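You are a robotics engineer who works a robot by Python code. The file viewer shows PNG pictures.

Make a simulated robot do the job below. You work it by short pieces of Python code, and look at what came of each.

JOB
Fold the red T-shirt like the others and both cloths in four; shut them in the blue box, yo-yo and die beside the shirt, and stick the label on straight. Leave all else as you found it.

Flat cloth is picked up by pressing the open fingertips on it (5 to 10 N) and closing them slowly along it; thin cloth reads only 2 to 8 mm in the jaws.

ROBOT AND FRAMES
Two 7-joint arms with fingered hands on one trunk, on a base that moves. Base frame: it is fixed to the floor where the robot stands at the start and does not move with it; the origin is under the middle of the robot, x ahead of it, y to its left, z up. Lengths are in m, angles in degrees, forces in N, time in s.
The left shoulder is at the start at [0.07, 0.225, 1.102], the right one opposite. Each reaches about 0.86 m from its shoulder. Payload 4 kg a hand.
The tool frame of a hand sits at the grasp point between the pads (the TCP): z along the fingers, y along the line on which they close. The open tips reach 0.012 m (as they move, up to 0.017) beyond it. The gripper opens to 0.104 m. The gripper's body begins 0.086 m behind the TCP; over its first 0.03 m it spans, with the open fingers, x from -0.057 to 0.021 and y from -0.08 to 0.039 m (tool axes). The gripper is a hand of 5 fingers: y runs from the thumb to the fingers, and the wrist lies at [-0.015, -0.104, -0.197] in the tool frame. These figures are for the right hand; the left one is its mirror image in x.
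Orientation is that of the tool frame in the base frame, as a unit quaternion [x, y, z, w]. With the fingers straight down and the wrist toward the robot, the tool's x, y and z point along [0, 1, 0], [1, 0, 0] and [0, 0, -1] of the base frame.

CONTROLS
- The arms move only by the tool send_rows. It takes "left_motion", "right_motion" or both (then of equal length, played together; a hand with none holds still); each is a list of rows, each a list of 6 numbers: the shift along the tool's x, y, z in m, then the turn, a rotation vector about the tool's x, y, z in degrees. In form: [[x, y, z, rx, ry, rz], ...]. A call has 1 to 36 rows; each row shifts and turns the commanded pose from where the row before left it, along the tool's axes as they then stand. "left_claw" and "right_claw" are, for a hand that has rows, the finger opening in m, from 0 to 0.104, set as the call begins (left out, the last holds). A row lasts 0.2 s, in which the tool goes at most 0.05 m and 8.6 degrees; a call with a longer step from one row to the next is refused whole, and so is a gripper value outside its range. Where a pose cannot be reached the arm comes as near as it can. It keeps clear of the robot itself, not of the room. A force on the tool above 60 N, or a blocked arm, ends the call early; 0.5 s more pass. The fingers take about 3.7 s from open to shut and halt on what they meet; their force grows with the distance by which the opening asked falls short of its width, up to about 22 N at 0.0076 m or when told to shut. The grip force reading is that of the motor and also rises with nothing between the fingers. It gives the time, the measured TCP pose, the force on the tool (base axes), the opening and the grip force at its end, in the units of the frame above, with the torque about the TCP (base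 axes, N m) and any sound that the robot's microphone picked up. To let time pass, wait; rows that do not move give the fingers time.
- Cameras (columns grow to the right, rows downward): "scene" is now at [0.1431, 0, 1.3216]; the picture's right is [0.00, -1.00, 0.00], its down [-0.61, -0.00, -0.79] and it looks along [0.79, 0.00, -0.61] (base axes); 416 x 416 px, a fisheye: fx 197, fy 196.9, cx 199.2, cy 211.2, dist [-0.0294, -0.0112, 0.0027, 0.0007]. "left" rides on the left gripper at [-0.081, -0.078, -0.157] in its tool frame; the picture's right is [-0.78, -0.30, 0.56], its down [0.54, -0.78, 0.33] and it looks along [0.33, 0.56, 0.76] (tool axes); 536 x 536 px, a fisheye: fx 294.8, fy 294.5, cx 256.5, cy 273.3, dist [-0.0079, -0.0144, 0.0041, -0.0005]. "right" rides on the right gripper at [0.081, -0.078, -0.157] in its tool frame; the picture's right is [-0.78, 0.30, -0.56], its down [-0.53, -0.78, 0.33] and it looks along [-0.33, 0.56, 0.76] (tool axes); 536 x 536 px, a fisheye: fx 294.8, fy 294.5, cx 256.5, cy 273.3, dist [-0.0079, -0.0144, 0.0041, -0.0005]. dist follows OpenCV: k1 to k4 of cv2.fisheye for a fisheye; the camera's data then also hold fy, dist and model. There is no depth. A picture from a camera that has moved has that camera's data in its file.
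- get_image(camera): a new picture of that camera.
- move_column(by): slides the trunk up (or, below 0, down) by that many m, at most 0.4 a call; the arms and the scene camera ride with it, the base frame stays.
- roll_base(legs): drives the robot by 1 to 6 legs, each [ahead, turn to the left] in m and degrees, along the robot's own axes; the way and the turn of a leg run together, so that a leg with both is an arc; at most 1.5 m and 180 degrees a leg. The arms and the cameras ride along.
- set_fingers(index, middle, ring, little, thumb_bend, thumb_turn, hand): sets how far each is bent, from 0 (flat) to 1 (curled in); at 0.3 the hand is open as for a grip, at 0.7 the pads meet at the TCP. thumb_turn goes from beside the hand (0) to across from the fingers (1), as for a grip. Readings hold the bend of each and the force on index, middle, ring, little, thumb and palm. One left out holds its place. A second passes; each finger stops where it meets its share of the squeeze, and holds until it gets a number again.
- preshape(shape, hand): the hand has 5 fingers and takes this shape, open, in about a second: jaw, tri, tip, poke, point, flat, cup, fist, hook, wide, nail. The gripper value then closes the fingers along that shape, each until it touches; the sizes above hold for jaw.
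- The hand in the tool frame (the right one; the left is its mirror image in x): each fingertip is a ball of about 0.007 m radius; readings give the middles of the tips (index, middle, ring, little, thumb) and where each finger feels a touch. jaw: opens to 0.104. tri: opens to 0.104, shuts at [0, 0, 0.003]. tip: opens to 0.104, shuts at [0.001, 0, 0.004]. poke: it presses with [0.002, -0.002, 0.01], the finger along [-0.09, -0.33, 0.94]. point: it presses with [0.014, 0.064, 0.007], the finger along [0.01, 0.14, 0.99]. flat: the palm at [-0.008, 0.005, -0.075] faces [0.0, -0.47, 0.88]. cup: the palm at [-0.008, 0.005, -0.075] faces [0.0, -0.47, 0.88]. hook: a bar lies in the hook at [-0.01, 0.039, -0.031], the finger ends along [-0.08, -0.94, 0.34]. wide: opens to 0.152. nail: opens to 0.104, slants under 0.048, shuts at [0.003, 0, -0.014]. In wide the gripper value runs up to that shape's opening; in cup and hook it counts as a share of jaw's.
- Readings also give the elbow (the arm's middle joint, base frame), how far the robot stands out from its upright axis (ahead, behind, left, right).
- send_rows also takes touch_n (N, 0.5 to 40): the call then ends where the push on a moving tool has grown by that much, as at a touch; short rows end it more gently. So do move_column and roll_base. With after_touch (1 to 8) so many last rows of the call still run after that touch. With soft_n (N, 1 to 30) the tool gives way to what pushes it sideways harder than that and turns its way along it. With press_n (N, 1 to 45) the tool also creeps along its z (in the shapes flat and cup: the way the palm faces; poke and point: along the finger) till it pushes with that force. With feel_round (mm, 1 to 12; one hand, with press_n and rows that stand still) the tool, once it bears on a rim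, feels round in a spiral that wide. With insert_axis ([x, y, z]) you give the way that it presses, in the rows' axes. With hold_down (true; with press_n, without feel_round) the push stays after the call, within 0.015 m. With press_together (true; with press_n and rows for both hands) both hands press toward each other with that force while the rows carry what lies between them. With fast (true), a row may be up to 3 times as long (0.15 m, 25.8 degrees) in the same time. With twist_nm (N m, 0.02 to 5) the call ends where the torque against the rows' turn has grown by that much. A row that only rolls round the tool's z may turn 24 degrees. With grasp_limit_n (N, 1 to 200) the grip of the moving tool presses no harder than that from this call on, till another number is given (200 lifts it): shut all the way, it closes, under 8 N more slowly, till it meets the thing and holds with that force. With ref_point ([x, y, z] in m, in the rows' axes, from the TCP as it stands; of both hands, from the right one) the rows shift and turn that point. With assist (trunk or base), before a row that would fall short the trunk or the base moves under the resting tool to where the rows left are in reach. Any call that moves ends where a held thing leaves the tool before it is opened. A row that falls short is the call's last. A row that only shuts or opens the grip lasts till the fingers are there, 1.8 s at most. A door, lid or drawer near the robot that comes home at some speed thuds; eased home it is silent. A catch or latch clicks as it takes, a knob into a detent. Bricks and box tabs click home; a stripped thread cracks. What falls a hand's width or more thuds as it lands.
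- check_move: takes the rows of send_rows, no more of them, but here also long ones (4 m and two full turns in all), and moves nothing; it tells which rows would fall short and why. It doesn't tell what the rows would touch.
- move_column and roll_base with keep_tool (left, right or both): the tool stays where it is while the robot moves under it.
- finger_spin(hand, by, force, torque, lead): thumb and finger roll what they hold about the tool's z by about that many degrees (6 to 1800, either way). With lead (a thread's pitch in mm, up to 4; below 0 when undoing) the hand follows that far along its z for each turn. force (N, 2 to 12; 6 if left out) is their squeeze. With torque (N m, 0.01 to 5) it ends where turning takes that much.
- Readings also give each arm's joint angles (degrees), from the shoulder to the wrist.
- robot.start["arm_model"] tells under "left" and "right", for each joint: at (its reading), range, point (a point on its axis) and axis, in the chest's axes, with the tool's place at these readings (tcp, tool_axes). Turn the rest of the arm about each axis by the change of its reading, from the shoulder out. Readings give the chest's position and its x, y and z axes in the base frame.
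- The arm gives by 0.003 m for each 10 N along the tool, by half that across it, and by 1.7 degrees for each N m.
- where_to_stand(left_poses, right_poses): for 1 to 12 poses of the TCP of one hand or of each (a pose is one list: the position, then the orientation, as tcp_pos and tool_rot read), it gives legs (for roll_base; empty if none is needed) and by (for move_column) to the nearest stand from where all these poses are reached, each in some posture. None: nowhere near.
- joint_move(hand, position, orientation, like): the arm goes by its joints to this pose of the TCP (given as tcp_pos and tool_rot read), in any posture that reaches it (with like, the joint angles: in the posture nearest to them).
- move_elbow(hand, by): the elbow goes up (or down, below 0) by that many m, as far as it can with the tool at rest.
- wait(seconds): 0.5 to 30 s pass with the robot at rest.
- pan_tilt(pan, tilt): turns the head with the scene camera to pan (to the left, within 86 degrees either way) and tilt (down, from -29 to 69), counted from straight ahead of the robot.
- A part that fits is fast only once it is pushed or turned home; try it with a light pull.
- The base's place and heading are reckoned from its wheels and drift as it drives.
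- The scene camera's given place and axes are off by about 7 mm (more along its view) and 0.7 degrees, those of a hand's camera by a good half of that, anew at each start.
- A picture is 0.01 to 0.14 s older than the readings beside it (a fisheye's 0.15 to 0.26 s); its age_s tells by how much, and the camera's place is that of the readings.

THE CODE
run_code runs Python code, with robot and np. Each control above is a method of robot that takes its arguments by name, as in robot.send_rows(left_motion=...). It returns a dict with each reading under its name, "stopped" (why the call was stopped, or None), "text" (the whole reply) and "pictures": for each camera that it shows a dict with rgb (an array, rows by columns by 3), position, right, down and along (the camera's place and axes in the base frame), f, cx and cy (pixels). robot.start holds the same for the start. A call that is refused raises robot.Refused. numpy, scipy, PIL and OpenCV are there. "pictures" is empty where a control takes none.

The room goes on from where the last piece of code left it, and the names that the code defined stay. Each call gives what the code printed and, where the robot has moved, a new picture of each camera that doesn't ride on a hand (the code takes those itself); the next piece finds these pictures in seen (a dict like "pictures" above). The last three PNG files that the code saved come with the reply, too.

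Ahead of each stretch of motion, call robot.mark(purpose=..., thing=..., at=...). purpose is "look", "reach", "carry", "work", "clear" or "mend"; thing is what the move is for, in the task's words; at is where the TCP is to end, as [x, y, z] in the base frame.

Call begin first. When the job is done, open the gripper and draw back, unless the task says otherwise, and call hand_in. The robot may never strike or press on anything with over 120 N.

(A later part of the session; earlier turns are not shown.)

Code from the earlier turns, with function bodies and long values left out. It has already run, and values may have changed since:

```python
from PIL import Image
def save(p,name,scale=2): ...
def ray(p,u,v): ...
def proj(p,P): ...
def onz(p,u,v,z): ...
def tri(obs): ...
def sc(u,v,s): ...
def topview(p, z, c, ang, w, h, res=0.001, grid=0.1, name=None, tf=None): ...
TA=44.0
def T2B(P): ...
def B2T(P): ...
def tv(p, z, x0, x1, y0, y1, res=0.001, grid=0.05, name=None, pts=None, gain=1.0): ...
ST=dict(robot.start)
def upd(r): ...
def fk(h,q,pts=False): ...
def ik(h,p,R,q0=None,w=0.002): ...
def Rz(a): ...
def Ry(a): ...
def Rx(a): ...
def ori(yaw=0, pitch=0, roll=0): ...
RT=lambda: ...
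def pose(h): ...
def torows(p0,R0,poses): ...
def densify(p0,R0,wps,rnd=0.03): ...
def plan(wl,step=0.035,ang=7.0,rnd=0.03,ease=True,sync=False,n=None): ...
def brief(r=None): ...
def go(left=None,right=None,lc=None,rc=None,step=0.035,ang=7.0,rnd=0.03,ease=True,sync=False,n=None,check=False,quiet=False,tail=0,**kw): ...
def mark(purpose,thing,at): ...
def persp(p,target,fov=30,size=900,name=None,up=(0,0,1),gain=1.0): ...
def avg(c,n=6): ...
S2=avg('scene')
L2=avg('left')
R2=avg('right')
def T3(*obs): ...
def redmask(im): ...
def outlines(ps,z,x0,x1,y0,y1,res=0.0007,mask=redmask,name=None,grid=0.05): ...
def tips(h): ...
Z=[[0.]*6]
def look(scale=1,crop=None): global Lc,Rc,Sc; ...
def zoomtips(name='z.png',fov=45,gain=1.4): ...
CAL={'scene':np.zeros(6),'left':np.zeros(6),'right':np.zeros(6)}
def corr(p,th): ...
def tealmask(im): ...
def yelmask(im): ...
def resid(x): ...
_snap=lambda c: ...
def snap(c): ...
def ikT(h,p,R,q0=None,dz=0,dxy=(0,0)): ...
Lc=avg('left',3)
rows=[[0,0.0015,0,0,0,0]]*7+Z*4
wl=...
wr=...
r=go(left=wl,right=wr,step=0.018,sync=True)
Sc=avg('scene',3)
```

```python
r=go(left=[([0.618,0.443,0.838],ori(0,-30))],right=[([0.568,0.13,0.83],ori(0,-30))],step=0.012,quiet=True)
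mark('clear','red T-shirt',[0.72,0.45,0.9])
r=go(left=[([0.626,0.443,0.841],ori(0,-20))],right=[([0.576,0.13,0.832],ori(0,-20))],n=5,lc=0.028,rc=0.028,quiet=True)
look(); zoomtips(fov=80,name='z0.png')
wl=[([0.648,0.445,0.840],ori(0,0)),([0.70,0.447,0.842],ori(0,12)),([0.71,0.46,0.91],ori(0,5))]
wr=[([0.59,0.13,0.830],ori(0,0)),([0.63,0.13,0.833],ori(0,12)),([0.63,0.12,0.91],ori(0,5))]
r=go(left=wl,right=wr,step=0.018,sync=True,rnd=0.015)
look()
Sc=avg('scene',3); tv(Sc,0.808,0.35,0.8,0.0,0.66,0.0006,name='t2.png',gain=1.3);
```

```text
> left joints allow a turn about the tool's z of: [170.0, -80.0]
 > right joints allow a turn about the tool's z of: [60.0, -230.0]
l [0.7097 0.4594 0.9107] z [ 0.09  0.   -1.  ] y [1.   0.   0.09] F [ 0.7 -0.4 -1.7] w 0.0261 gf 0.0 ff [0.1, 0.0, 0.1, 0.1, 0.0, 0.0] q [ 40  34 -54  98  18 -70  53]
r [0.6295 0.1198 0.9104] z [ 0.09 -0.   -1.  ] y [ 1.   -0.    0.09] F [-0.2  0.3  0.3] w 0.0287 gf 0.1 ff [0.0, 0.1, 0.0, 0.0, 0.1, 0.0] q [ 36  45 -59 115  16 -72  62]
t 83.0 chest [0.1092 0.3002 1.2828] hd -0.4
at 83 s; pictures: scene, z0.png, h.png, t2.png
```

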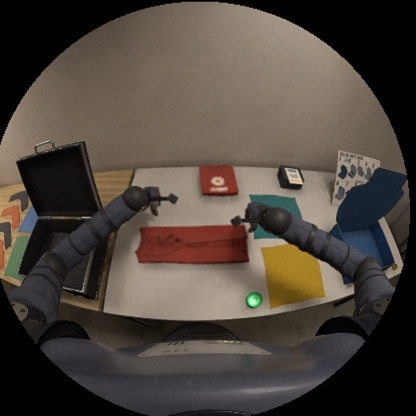

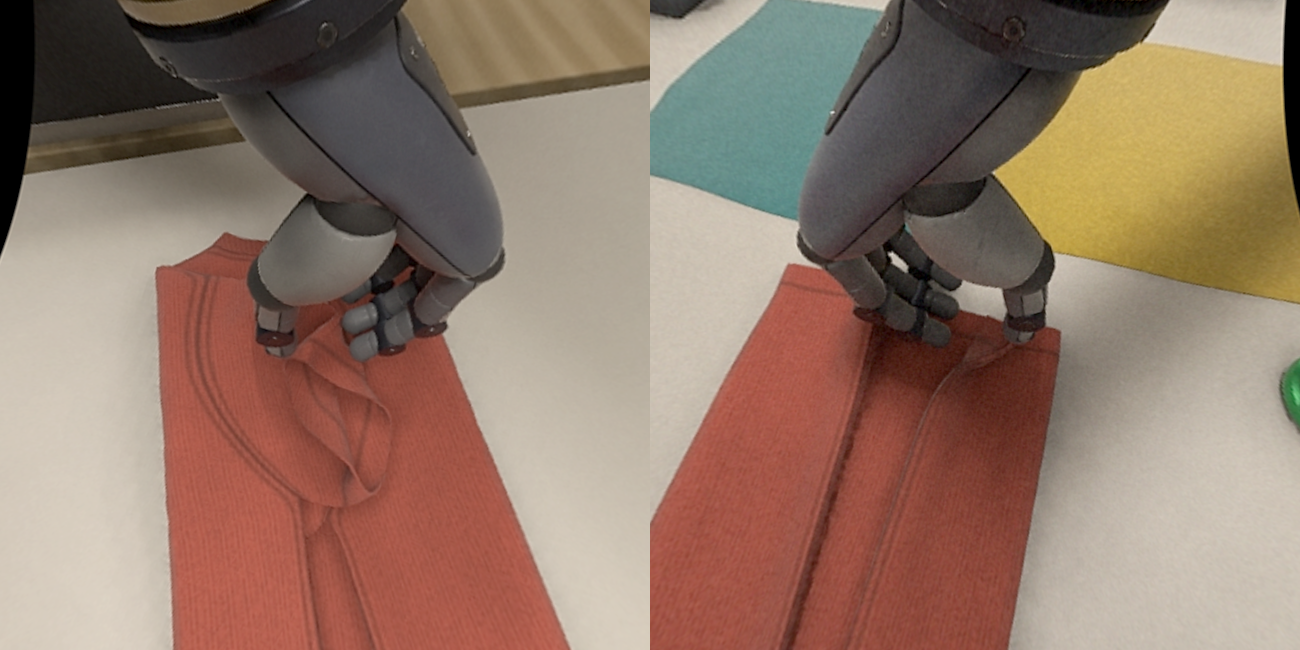

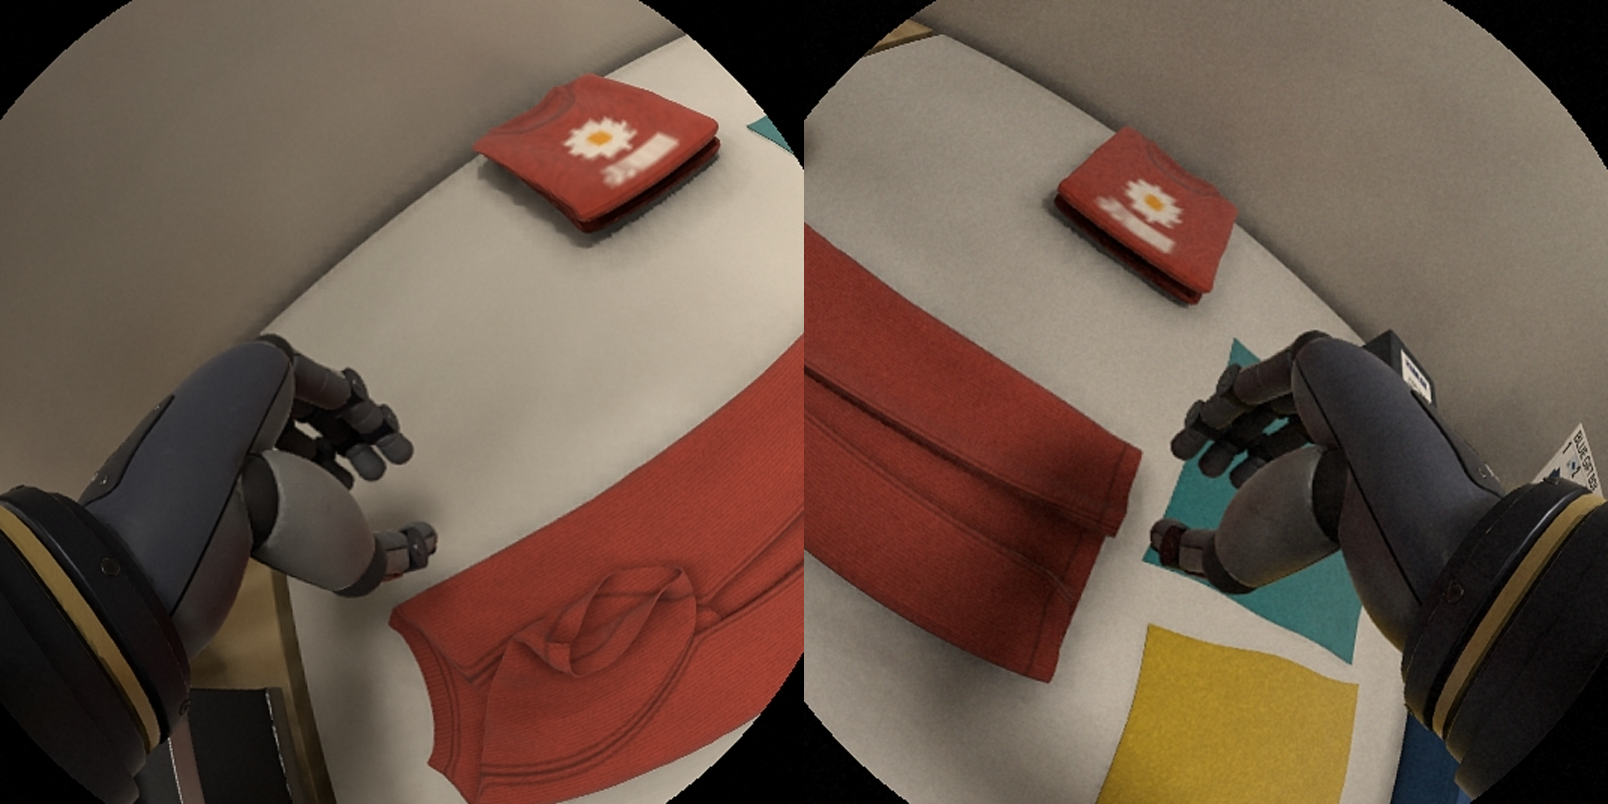

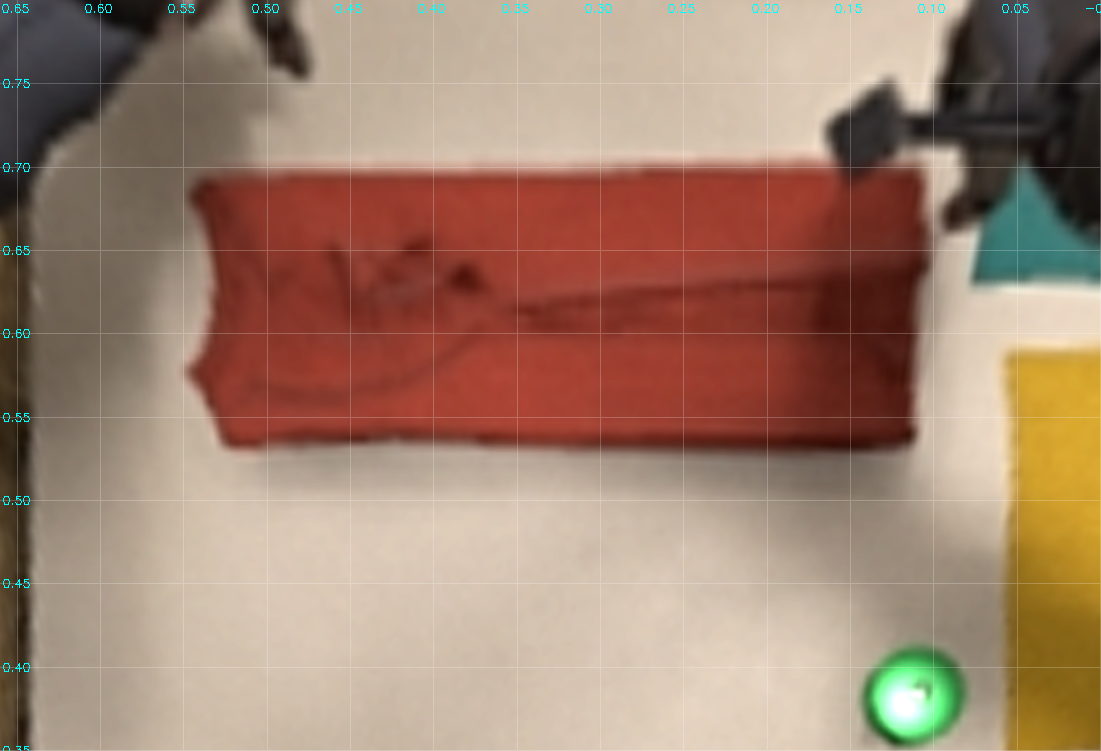

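```python
Lc=avg('left',4); Rc=avg('right',4)
a=tv(Lc,0.815,0.5,0.75,0.32,0.58,0.00037,0.05,gain=1.4); b=tv(Rc,0.81,0.5,0.75,0.06,0.32,0.00037,0.05,gain=1.8)
Image.fromarray(np.hstack([a[:670,:700],b[:670,:700]])).save('t.png')
c=persp(Rc,[0.62,0.42,0.82],25,700,gain=1.5)['rgb'];d=persp(Sc,[0.62,0.42,0.82],20,700,gain=1.5,up=(1,0,0))['rgb']
Image.fromarray(np.hstack([c,d])).save('z.png')
```

```text
at 83 s; pictures: t.png, z.png
```

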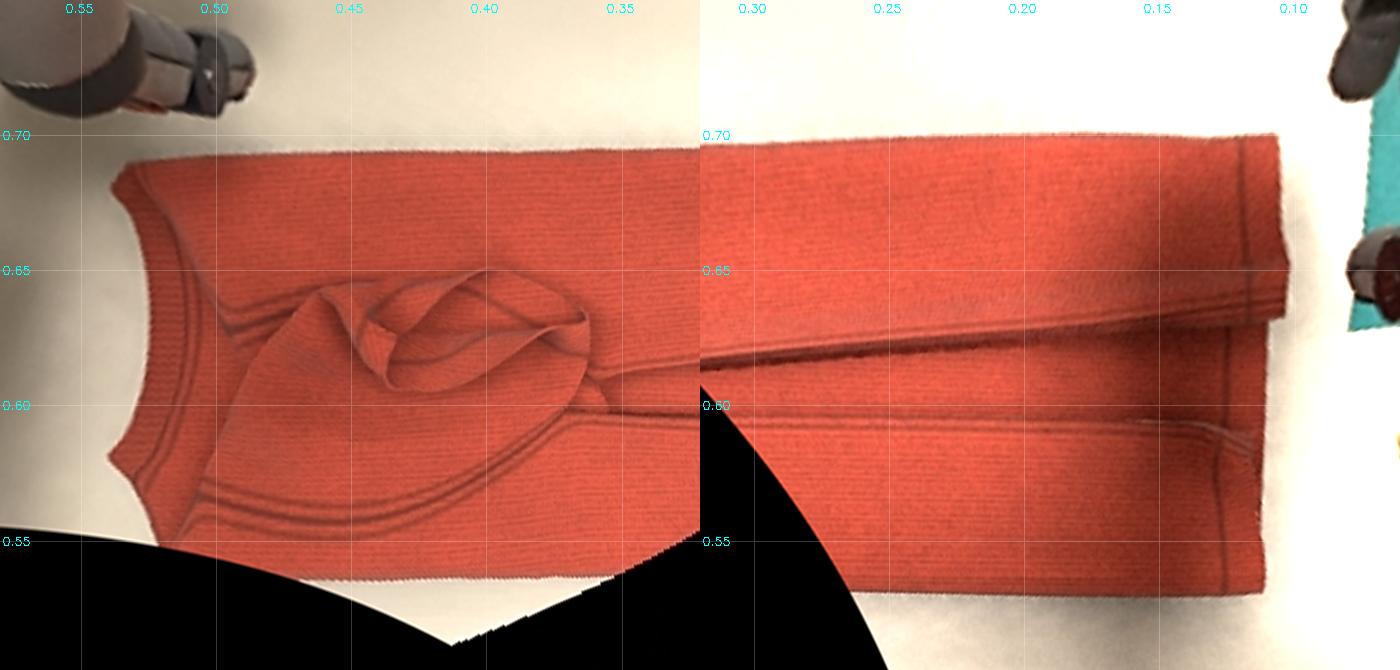

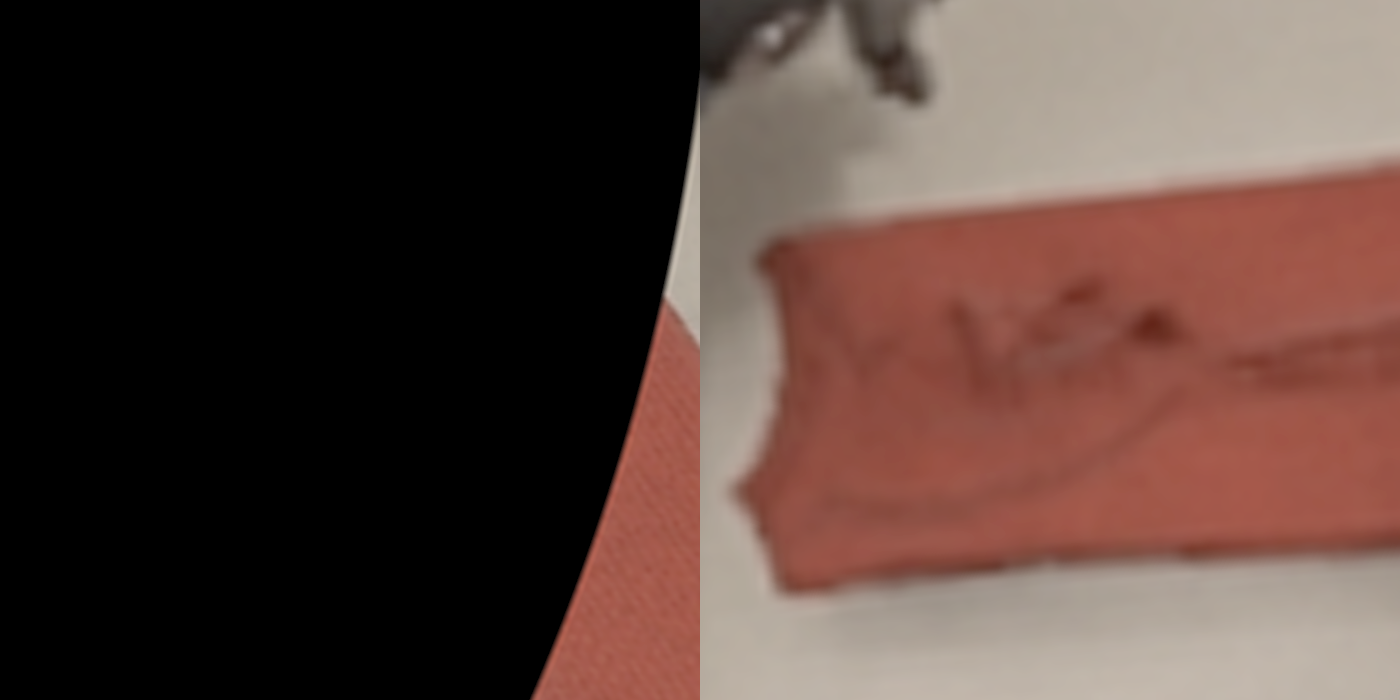

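```python
S2c,L2c,R2c=corr(S2,CAL['scene']),corr(L2,CAL['left']),corr(R2,CAL['right'])
print('lid top',T3((S2c,198,318,2.5),(L2c,165,387,2)))
print('case rim BR',T3((S2c,238,527,2.5),(L2c,497,647,2)))
print('case rim FR',T3((S2c,190,718,2.5),(L2c,622,1007,2)))
print('stack BL',T3((L2c,678,211,2),(R2c,371,222,2)))
print('stack BR',T3((L2c,779,145,2),(R2c,481,300,2)))
print('stack FL',T3((L2c,779,281,2),(R2c,293,300,2)))
print('stack FR',T3((L2c,885,208,2),(R2c,419,393,2)))
def armpts(h,q,dz=0,dxy=(0,0)):
    c=B2T(np.array(ST['chest position']))+[dxy[0],dxy[1],dz]; Rh=Rz(ST['robot x, y, heading'][2]-TA)
    t,R,P=fk(h,q,True); return np.round(c+P[[3,5]]@Rh.T,3).tolist()
for h,p,R in[('left',[0.675,0.50,0.815],ori(-90)),('left',[0.675,0.50,0.815],ori(-70)),('left',[0.675,0.32,0.98],ori(-80,-15)),('left',[0.68,0.15,0.84],ori(-80,-30)),('right',[0.55,0.49,0.815],ori(90)),('right',[0.55,0.32,0.98],ori(90,15)),('right',[0.55,0.15,0.84],ori(90,30))]:
    s=ikT(h,p,R); print(h,p,s,armpts(h,s[0]))
```

```text
lid top (array([0.7577, 0.6713, 1.1982]), [[-0.2, 0.1], [0.4, -0.5]])
case rim BR (array([0.6489, 0.6678, 0.9168]), [[0.7, -0.3], [-0.9, 1.5]])
case rim FR (array([0.3635, 0.6747, 0.9019]), [[-0.9, -0.0], [1.8, -1.2]])
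stack BL (array([1.0557, 0.2901, 0.8345]), [[-0.4, -0.5], [-0.4, 0.5]])
stack BR (array([1.0576, 0.1156, 0.8343]), [[-0.3, -0.4], [-0.3, 0.4]])
stack FL (array([0.863 , 0.2819, 0.8368]), [[-1.0, -1.4], [-1.0, 1.3]])
stack FR (array([0.8681, 0.1152, 0.829 ]), [[-0.1, -0.1], [-0.1, 0.2]])
left [0.675, 0.5, 0.815] (array([ 46,  31, -54,  57,  92, -69, -83]), np.float64(0.0), np.float64(0.0)) [[0.399, 0.679, 1.089], [0.69, 0.6, 1.012]]
left [0.675, 0.5, 0.815] (array([ 39,  35, -49,  69,  83, -58, -60]), np.float64(0.0), np.float64(0.0)) [[0.368, 0.7, 1.074], [0.655, 0.598, 1.013]]
left [0.675, 0.32, 0.98] (array([ 74,  20, -80,  76,  84, -70, -27]), np.float64(0.0), np.float64(0.0)) [[0.487, 0.617, 1.199], [0.68, 0.374, 1.196]]
left [0.68, 0.15, 0.84] (array([ 66, -21, -90,  25,  76, -62, -33]), np.float64(0.0209), np.float64(6.3)) [[0.455, 0.386, 1.161], [0.663, 0.175, 1.067]]
right [0.55, 0.49, 0.815] (array([ 49,  -4, -81,  63,  67, -49, -32]), np.float64(0.0), np.float64(0.0)) [[0.427, 0.116, 1.07], [0.562, 0.389, 1.01]]
right [0.55, 0.32, 0.98] (array([ 48,  32, -61, 105,  85, -56, -36]), np.float64(0.0), np.float64(0.0)) [[0.398, -0.087, 1.097], [0.565, 0.17, 1.147]]
right [0.55, 0.15, 0.84] (array([ 15,  34, -26,  79, 106, -73, -92]), np.float64(0.0), np.float64(0.0)) [[0.266, -0.103, 1.019], [0.563, -0.04, 0.954]]
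at 83 s; pictures: none, as the robot has not moved
```

```python
mark('work','red T-shirt sleeve',[0.665,0.425,0.833])
wl=[([0.60,0.43,0.885],ori(0,-10)),([0.572,0.423,0.85],ori(0,-15)),([0.574,0.423,0.830],ori(0,-15)),([0.62,0.424,0.8305],ori(0,-15)),([0.668,0.426,0.832],ori(0,-15)),([0.68,0.46,0.90],ori(-20,-5))]
r=go(left=wl,step=0.018,rnd=0.012)
Lc=avg('left',3); tv(Lc,0.815,0.5,0.75,0.32,0.58,0.00037,0.05,gain=1.4,name='t.png');
```

```text
> left joints allow a turn about the tool's z of: [120.0, -160.0]
l [0.6806 0.461  0.8996] z [-0.08  0.03 -1.  ] y [ 0.94 -0.34 -0.08] F [0.7 0.  0. ] w 0.0261 gf 0.1 ff [0.0, 0.0, 0.0, 0.1, 0.1, 0.0] q [ 42  38 -55  96  40 -66  28]
r [0.6297 0.12   0.9105] z [ 0.09  0.   -1.  ] y [ 1.   -0.    0.09] F [-0.1 -0.1  0.6] w 0.0287 gf 0.0 ff [0.0, 0.1, 0.0, 0.0, 0.0, 0.0] q [ 36  45 -60 115  17 -72  63]
t 87.8 chest [0.1093 0.3004 1.282 ] hd -0.4
at 88 s; pictures: scene, t.png
```

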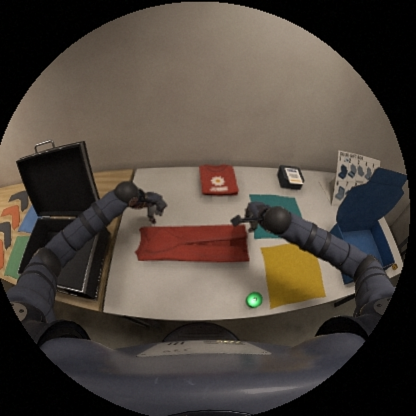

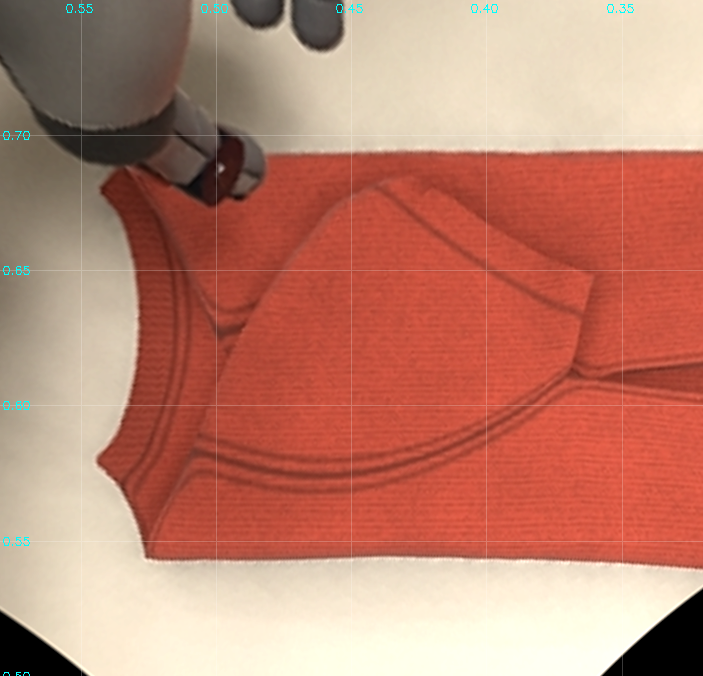

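```python
mark('reach','red T-shirt',[0.673,0.508,0.815])
wl=[([0.673,0.508,0.925],ori(-80,0))]
wr=[([0.56,0.33,0.94],ori(55,0)),([0.558,0.505,0.925],ori(90,0))]
r=go(left=wl,right=wr,check=True)
if 'every row' in r['text']:
    go(left=wl,right=wr,lc=0.042,rc=0.042,rnd=0.08,ang=8)
    r=upd(robot.move_column(by=-0.07)); brief(r)
    look()
    a=tv(Lc,0.806,0.5,0.75,0.38,0.6,0.00037,0.02,gain=1.4,pts=np.r_[tips('left'),tips('right')]); b=tv(Rc,0.806,0.5,0.75,0.38,0.6,0.00037,0.02,gain=1.4,pts=np.r_[tips('left'),tips('right')])
    Image.fromarray(np.hstack([a,b])).save('t.png')
```

```text
15 rows: every row is in reach
left fingertips at the last pose, as now bent (base frame): [[0.145, 0.815, 0.921], [0.155, 0.829, 0.921], [0.166, 0.842, 0.925], [0.175, 0.853, 0.937], [0.114, 0.846, 0.922]]
right fingertips at the last pose, as now bent (base frame): [[0.031, 0.761, 0.92], [0.043, 0.773, 0.92], [0.054, 0.785, 0.924], [0.064, 0.797, 0.936], [0.065, 0.734, 0.921]]
 > left joints allow a turn about the tool's z of: [120.0, -90.0]
 > right joints allow a turn about the tool's z of: [80.0, -40.0]
l [0.6737 0.5081 0.9252] z [-0.   -0.01 -1.  ] y [ 0.17 -0.99  0.01] F [ 1.1 -0.3  0.2] w 0.0394 gf 0.1 ff [0.0, 0.1, 0.0, 0.0, 0.0, 0.0] q [ 49  42 -52  78  92 -71 -60]
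r [0.5573 0.505  0.9244] z [ 0.   -0.01 -1.  ] y [-0.    1.   -0.01] F [-0.8 -0.9 -0.2] w 0.0415 gf 0.0 ff [0.0, 0.0, 0.1, 0.0, 0.0, 0.0] q [ 61  -3 -80  74  71 -56 -20]
t 91.0 chest [0.1093 0.3005 1.2822] hd -0.4
l [0.6734 0.508  0.856 ] z [-0. -0. -1.] y [ 0.17 -0.99  0.  ] F [ 2.1  1.  -0.2] w 0.0394 gf 0.1 ff [0.1, 0.1, 0.0, 0.0, 0.1, 0.0] q [ 50  42 -53  78  92 -70 -60]
r [0.5571 0.5049 0.855 ] z [ 0. -0. -1.] y [-0.  1. -0.] F [0.6 0.9 0.6] w 0.0415 gf 0.0 ff [0.0, 0.0, 0.1, 0.0, 0.0, 0.0] q [ 61  -3 -81  74  71 -56 -20]
t 92.4 chest [0.1088 0.3004 1.2131] hd -0.4
at 92 s; pictures: scene, h.png, t.png
```

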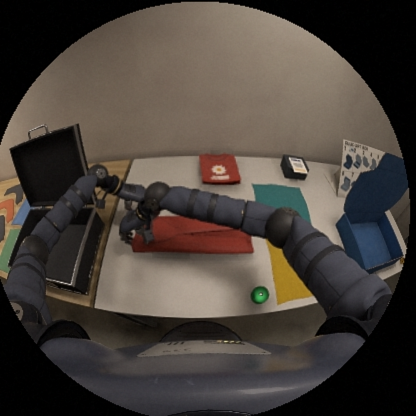

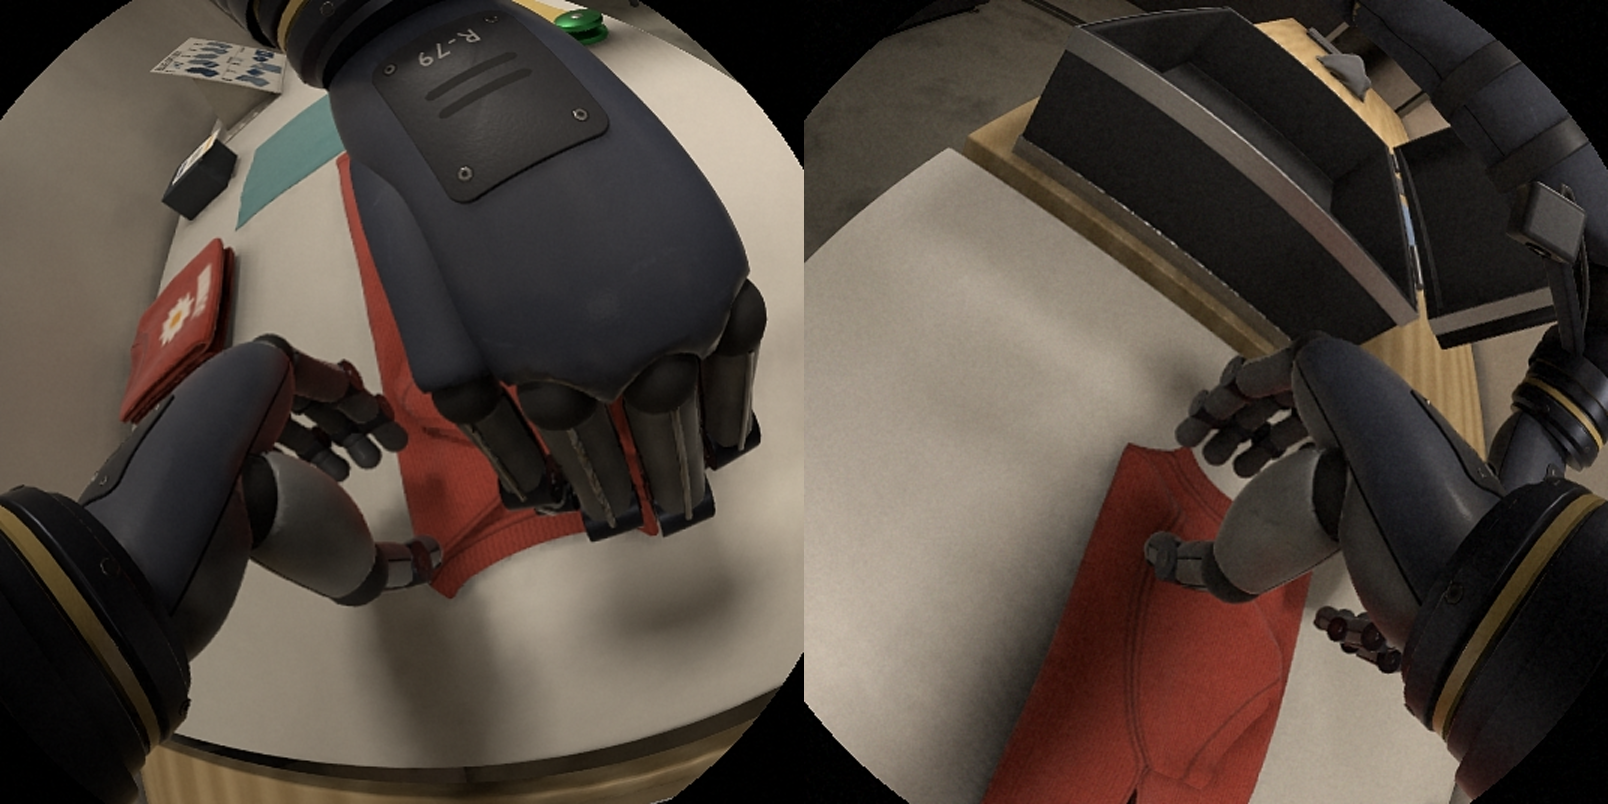

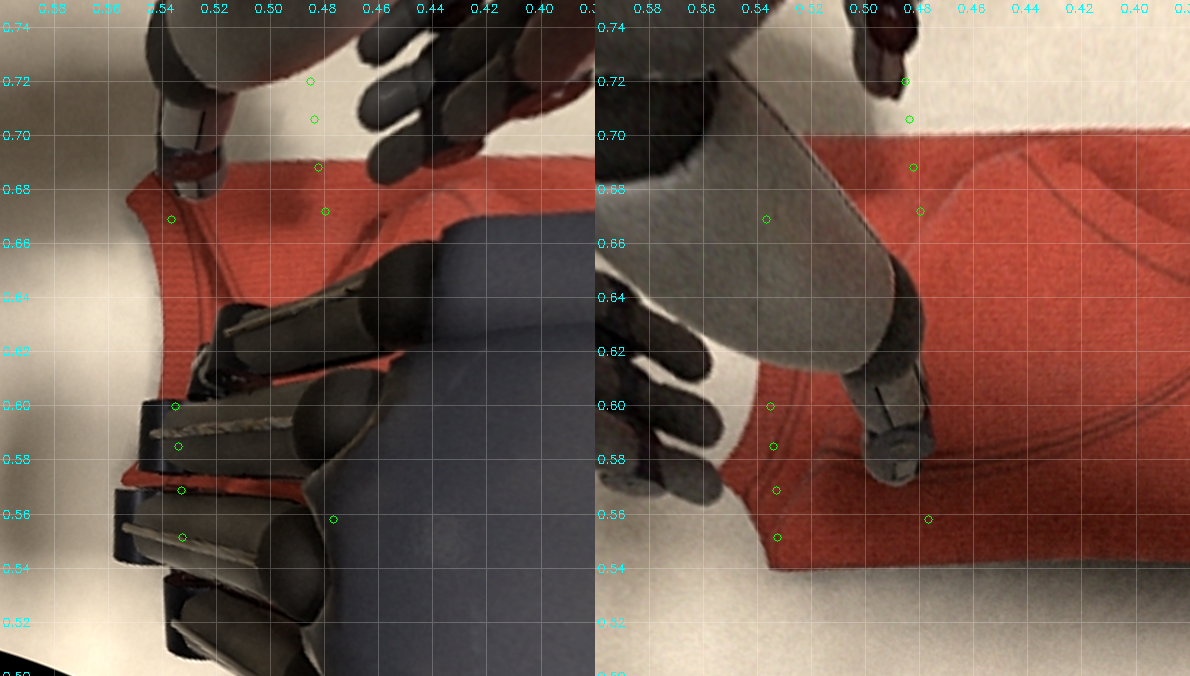

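```python
go(left=[([0.669,0.518,0.83],ori(-80)),([0.669,0.518,0.818],ori(-80))],right=[([0.558,0.514,0.83],ori(90)),([0.558,0.514,0.818],ori(90))],step=0.015,rnd=0.008,quiet=True)
r=upd(robot.send_rows(left_motion=Z*7,right_motion=Z*7,press_n=7)); brief(r)
print(tips('left'),tips('right'))
mark('work','red T-shirt',[0.672,0.503,0.815])
r=upd(robot.send_rows(left_motion=[[0,0.0017,0,0,0,0]]*8+Z*4,right_motion=[[0,-0.0017,0,0,0,0]]*8+Z*4,left_claw=0,right_claw=0,press_n=7,grasp_limit_n=10)); brief(r)
print(ST['left_fingertips'],ST['right_fingertips'])
look(); zoomtips(fov=55)
```

```text
> left_mean force: [0.33, 0.03, 5.37]
 > right_mean force: [0.76, -0.56, 4.97]
 > left joints allow a turn about the tool's z of: [110.0, -90.0]
 > right joints allow a turn about the tool's z of: [80.0, -30.0]
l [0.6685 0.5172 0.8147] z [ 0. -0. -1.] y [ 0.18 -0.98  0.  ] F [-0.7  0.3  7.1] w 0.0426 gf 0.1 ff [0.0, 0.1, 0.1, 0.1, 0.0, 0.1] q [ 46  42 -53  74  92 -67 -64]
r [0.5581 0.5143 0.8145] z [-0.  0. -1.] y [-0.  1.  0.] F [ 0.5 -1.3  6.8] w 0.0415 gf 0.0 ff [0.1, 0.0, 0.0, 0.1, 0.1, 0.0] q [ 60  -5 -85  67  74 -50 -24]
t 95.9 chest [0.1081 0.3    1.2125] hd -0.4
[[0.6672 0.4887 0.811 ]
 [0.6847 0.4915 0.8115]
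 [0.701  0.4931 0.8151]
 [0.7151 0.4945 0.8276]
 [0.6635 0.5459 0.8114]] [[0.5522 0.542  0.8103]
 [0.5694 0.5422 0.8098]
 [0.5856 0.5434 0.8149]
 [0.6008 0.5444 0.8267]
 [0.5587 0.486  0.8115]]
 > left_mean force: [-0.08, -0.14, 6.22]
 > right_mean force: [-0.44, 1.41, 6.42]
 > left joints allow a turn about the tool's z of: [110.0, -90.0]
 > right joints allow a turn about the tool's z of: [80.0, -40.0]
l [0.6713 0.5035 0.8152] z [ 0. -0. -1.] y [ 0.18 -0.98  0.  ] F [0.1 0.1 5.8] w 0.0 gf 10.4 ff [0.0, 0.0, 0.0, 0.0, 0.0, 0.1] q [ 47  40 -54  74  91 -66 -63]
r [0.5573 0.5017 0.8145] z [-0.    0.01 -1.  ] y [-0.    1.    0.01] F [0.9 1.1 8.6] w 0.0 gf 10.0 ff [0.0, 0.0, 0.0, 0.0, 0.0, 0.0] q [ 59  -3 -85  70  74 -50 -24]
t 98.6 chest [0.1078 0.2999 1.2126] hd -0.4
[[-0.0072, 0.0042, 0.0049], [0.0104, 0.0042, 0.0042], [0.028, 0.0002, 0.001], [0.0431, 0.0027, -0.0122], [-0.0002, -0.0085, 0.0041]] [[0.0075, 0.0031, 0.0045], [-0.0107, 0.0032, 0.0042], [-0.0283, 0.0004, 0.001], [-0.043, 0.0011, -0.0118], [-0.0009, -0.0112, 0.003]]
at 99 s; pictures: scene, h.png, z.png
```

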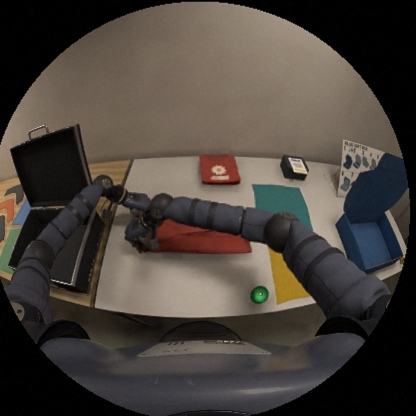

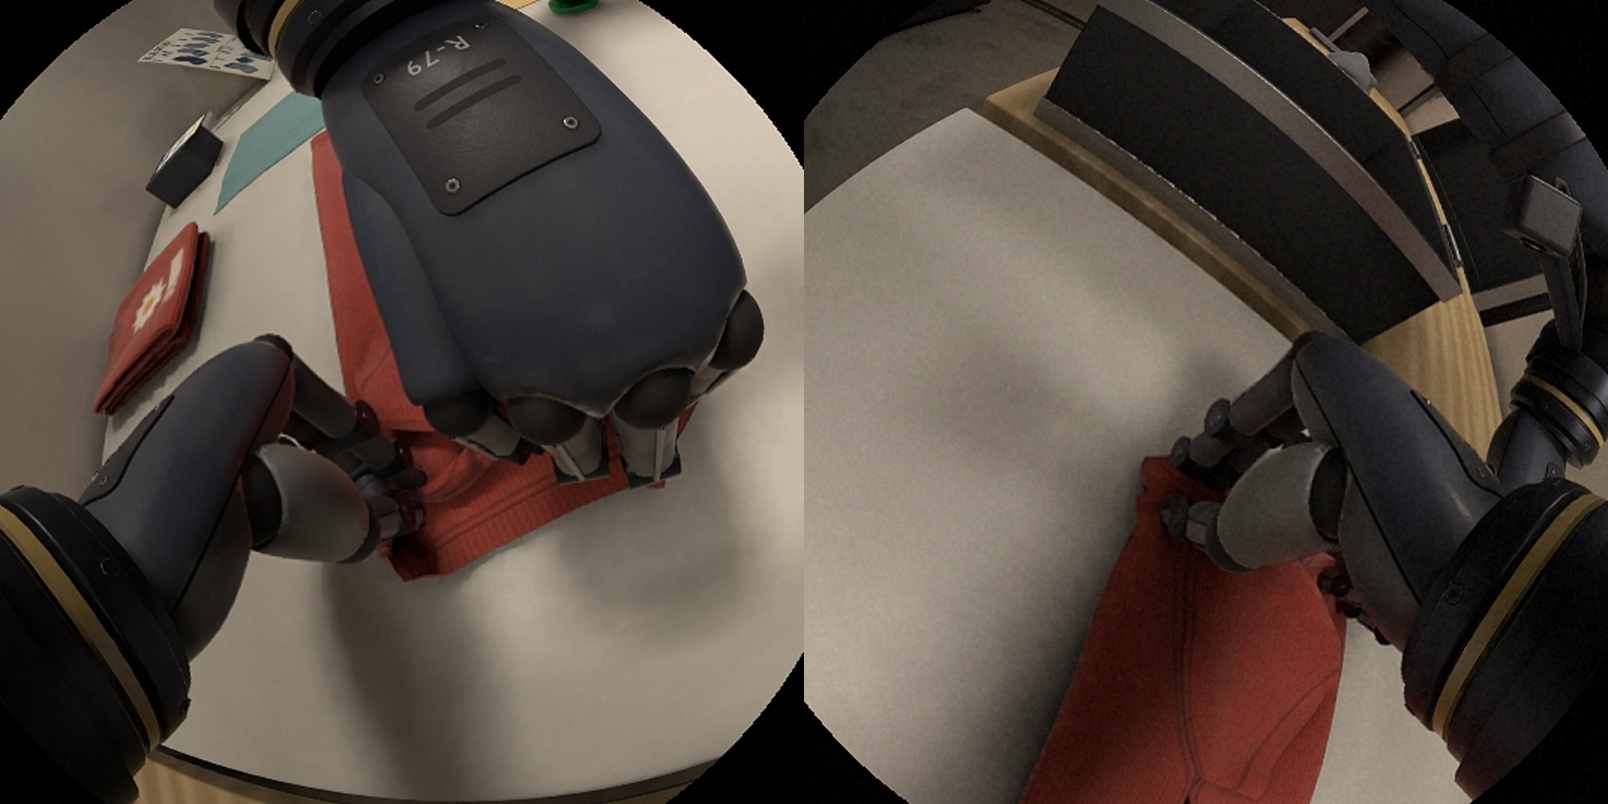

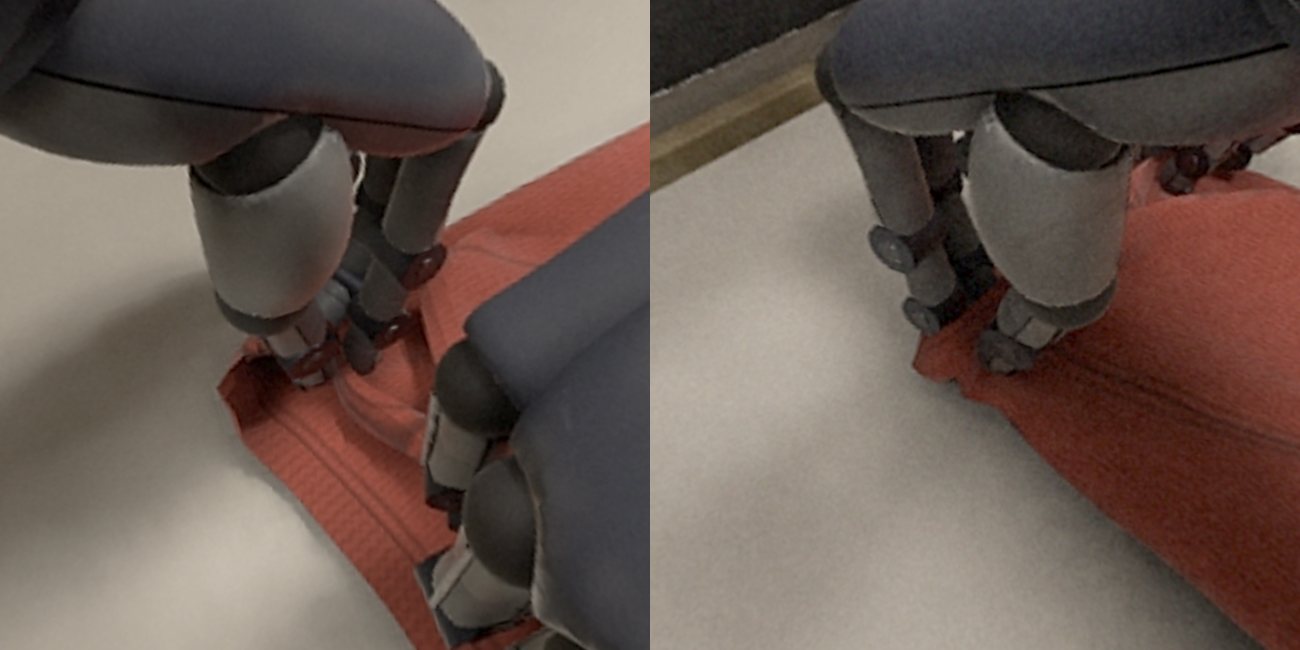

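```python
r=go(left=[([0.673,0.495,0.862],ori(-80,-4))],right=[([0.553,0.493,0.862],ori(90,4))],step=0.014)
print(ST['left_fingertips'],ST['right_fingertips'])
look(); zoomtips(fov=65)
```

```text
> left joints allow a turn about the tool's z of: [120.0, -90.0]
 > right joints allow a turn about the tool's z of: [90.0, -60.0]
l [0.673  0.4958 0.8573] z [-0.01  0.07 -1.  ] y [ 0.17 -0.98 -0.07] F [-0.1  0.3 -1.8] w 0.0 gf 9.9 ff [0.1, 0.0, 0.0, 0.0, 0.0, 0.1] q [ 52  41 -55  79  88 -71 -54]
r [0.554  0.4916 0.8579] z [-0.    0.06 -1.  ] y [0.   1.   0.06] F [-0.4  1.4 -0.9] w 0.0 gf 9.7 ff [0.0, 0.0, 0.0, 0.1, 0.0, 0.0] q [ 61   2 -82  79  73 -52 -20]
t 100.2 chest [0.1094 0.3004 1.2125] hd -0.4
[[-0.0072, 0.0042, 0.0049], [0.0104, 0.0042, 0.0042], [0.028, 0.0002, 0.001], [0.0431, 0.0027, -0.0122], [0.001, -0.0081, 0.0042]] [[0.0075, 0.0031, 0.0045], [-0.0107, 0.002, 0.0044], [-0.0283, 0.0004, 0.001], [-0.043, 0.0011, -0.0118], [-0.0016, -0.0086, 0.0027]]
at 101 s; pictures: scene, h.png, z.png
```

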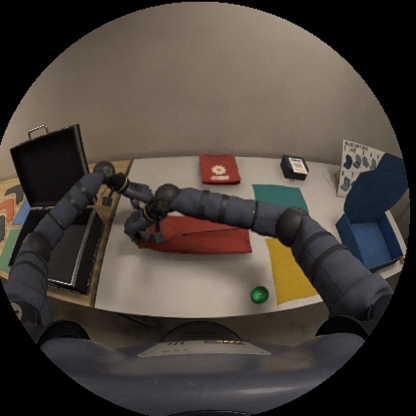

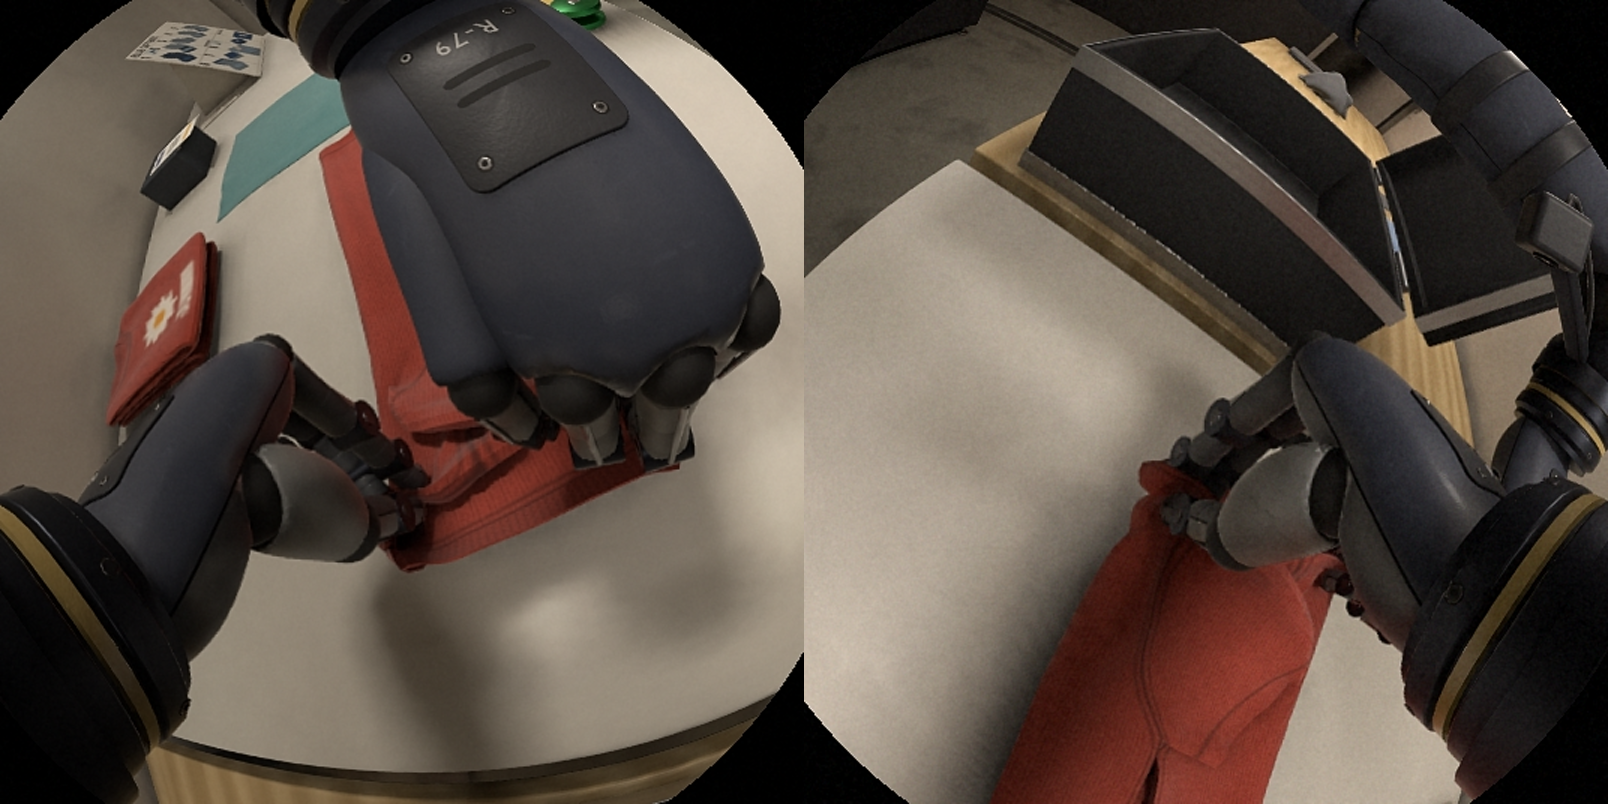

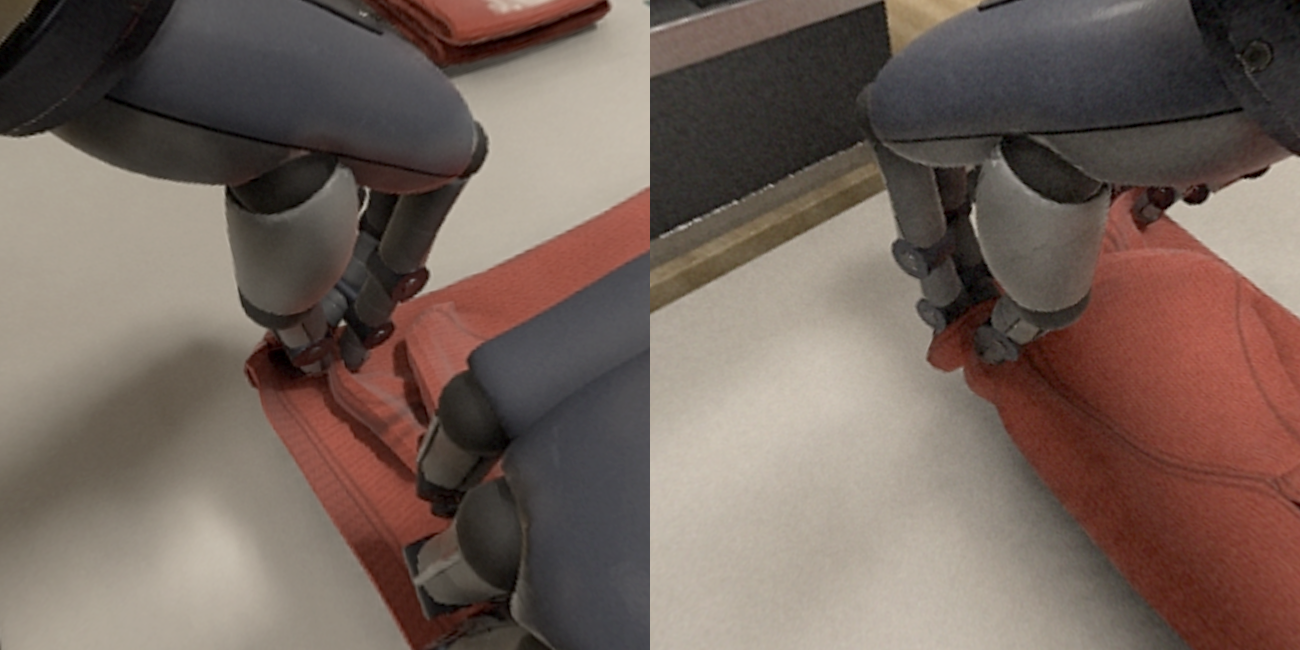

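```python
mark('work','red T-shirt',[0.675,0.19,0.88])
arc=[(0.465,0.905,10),(0.41,0.945,15),(0.33,0.962,20),(0.255,0.942,25),(0.195,0.885,30)]
wl=[([0.675,y,z],ori(-80,-p)) for y,z,p in arc]; wr=[([0.553,y,z],ori(90,p)) for y,z,p in arc]
r=go(left=wl,right=wr,check=True,sync=True,step=0.02)
if 'every row' in r['text']:
    go(left=wl,right=wr,sync=True,step=0.02)
    print(ST['left_fingertips'],ST['right_fingertips'])
    look(); zoomtips(fov=75)
    Sc=avg('scene',3); tv(Sc,0.815,0.4,0.8,0.0,0.5,0.0005,name='t2.png',gain=1.3);
```

```text
21 rows: every row is in reach
left fingertips at the last pose, as now bent (base frame): [[0.347, 0.603, 0.878], [0.358, 0.617, 0.879], [0.367, 0.632, 0.884], [0.382, 0.639, 0.894], [0.344, 0.615, 0.885]]
right fingertips at the last pose, as now bent (base frame): [[0.253, 0.522, 0.882], [0.267, 0.535, 0.882], [0.282, 0.544, 0.883], [0.296, 0.551, 0.895], [0.267, 0.521, 0.877]]
 > left joints allow a turn about the tool's z of: [0.0, -70.0]
 > right joints allow a turn about the tool's z of: [30.0, -90.0]
l [0.6755 0.1942 0.8843] z [-0.09  0.49 -0.87] y [ 0.16 -0.85 -0.5 ] F [-2.1  1.3  1.5] w 0.0 gf 10.1 ff [0.0, 0.1, 0.1, 0.0, 0.1, 0.1] q [ 77 -15 -85  37  79 -78 -28]
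r [0.553  0.1956 0.884 ] z [ 0.    0.5  -0.86] y [-0.    0.86  0.5 ] F [ 0.9  0.8 -0.1] w 0.0 gf 10.3 ff [0.0, 0.1, 0.0, 0.0, 0.0, 0.0] q [ 35  50 -53  99 122 -54 -78]
t 106.2 chest [0.1093 0.3004 1.2122] hd -0.4
[[-0.0072, 0.0042, 0.0049], [0.0104, 0.0042, 0.0042], [0.028, 0.0002, 0.001], [0.0431, 0.0027, -0.0122], [0.001, -0.0081, 0.0042]] [[0.0075, 0.0031, 0.0045], [-0.0107, 0.002, 0.0044], [-0.0283, 0.0004, 0.001], [-0.043, 0.0011, -0.0118], [-0.0016, -0.0086, 0.0027]]
at 106 s; pictures: scene, h.png, z.png, t2.png
```

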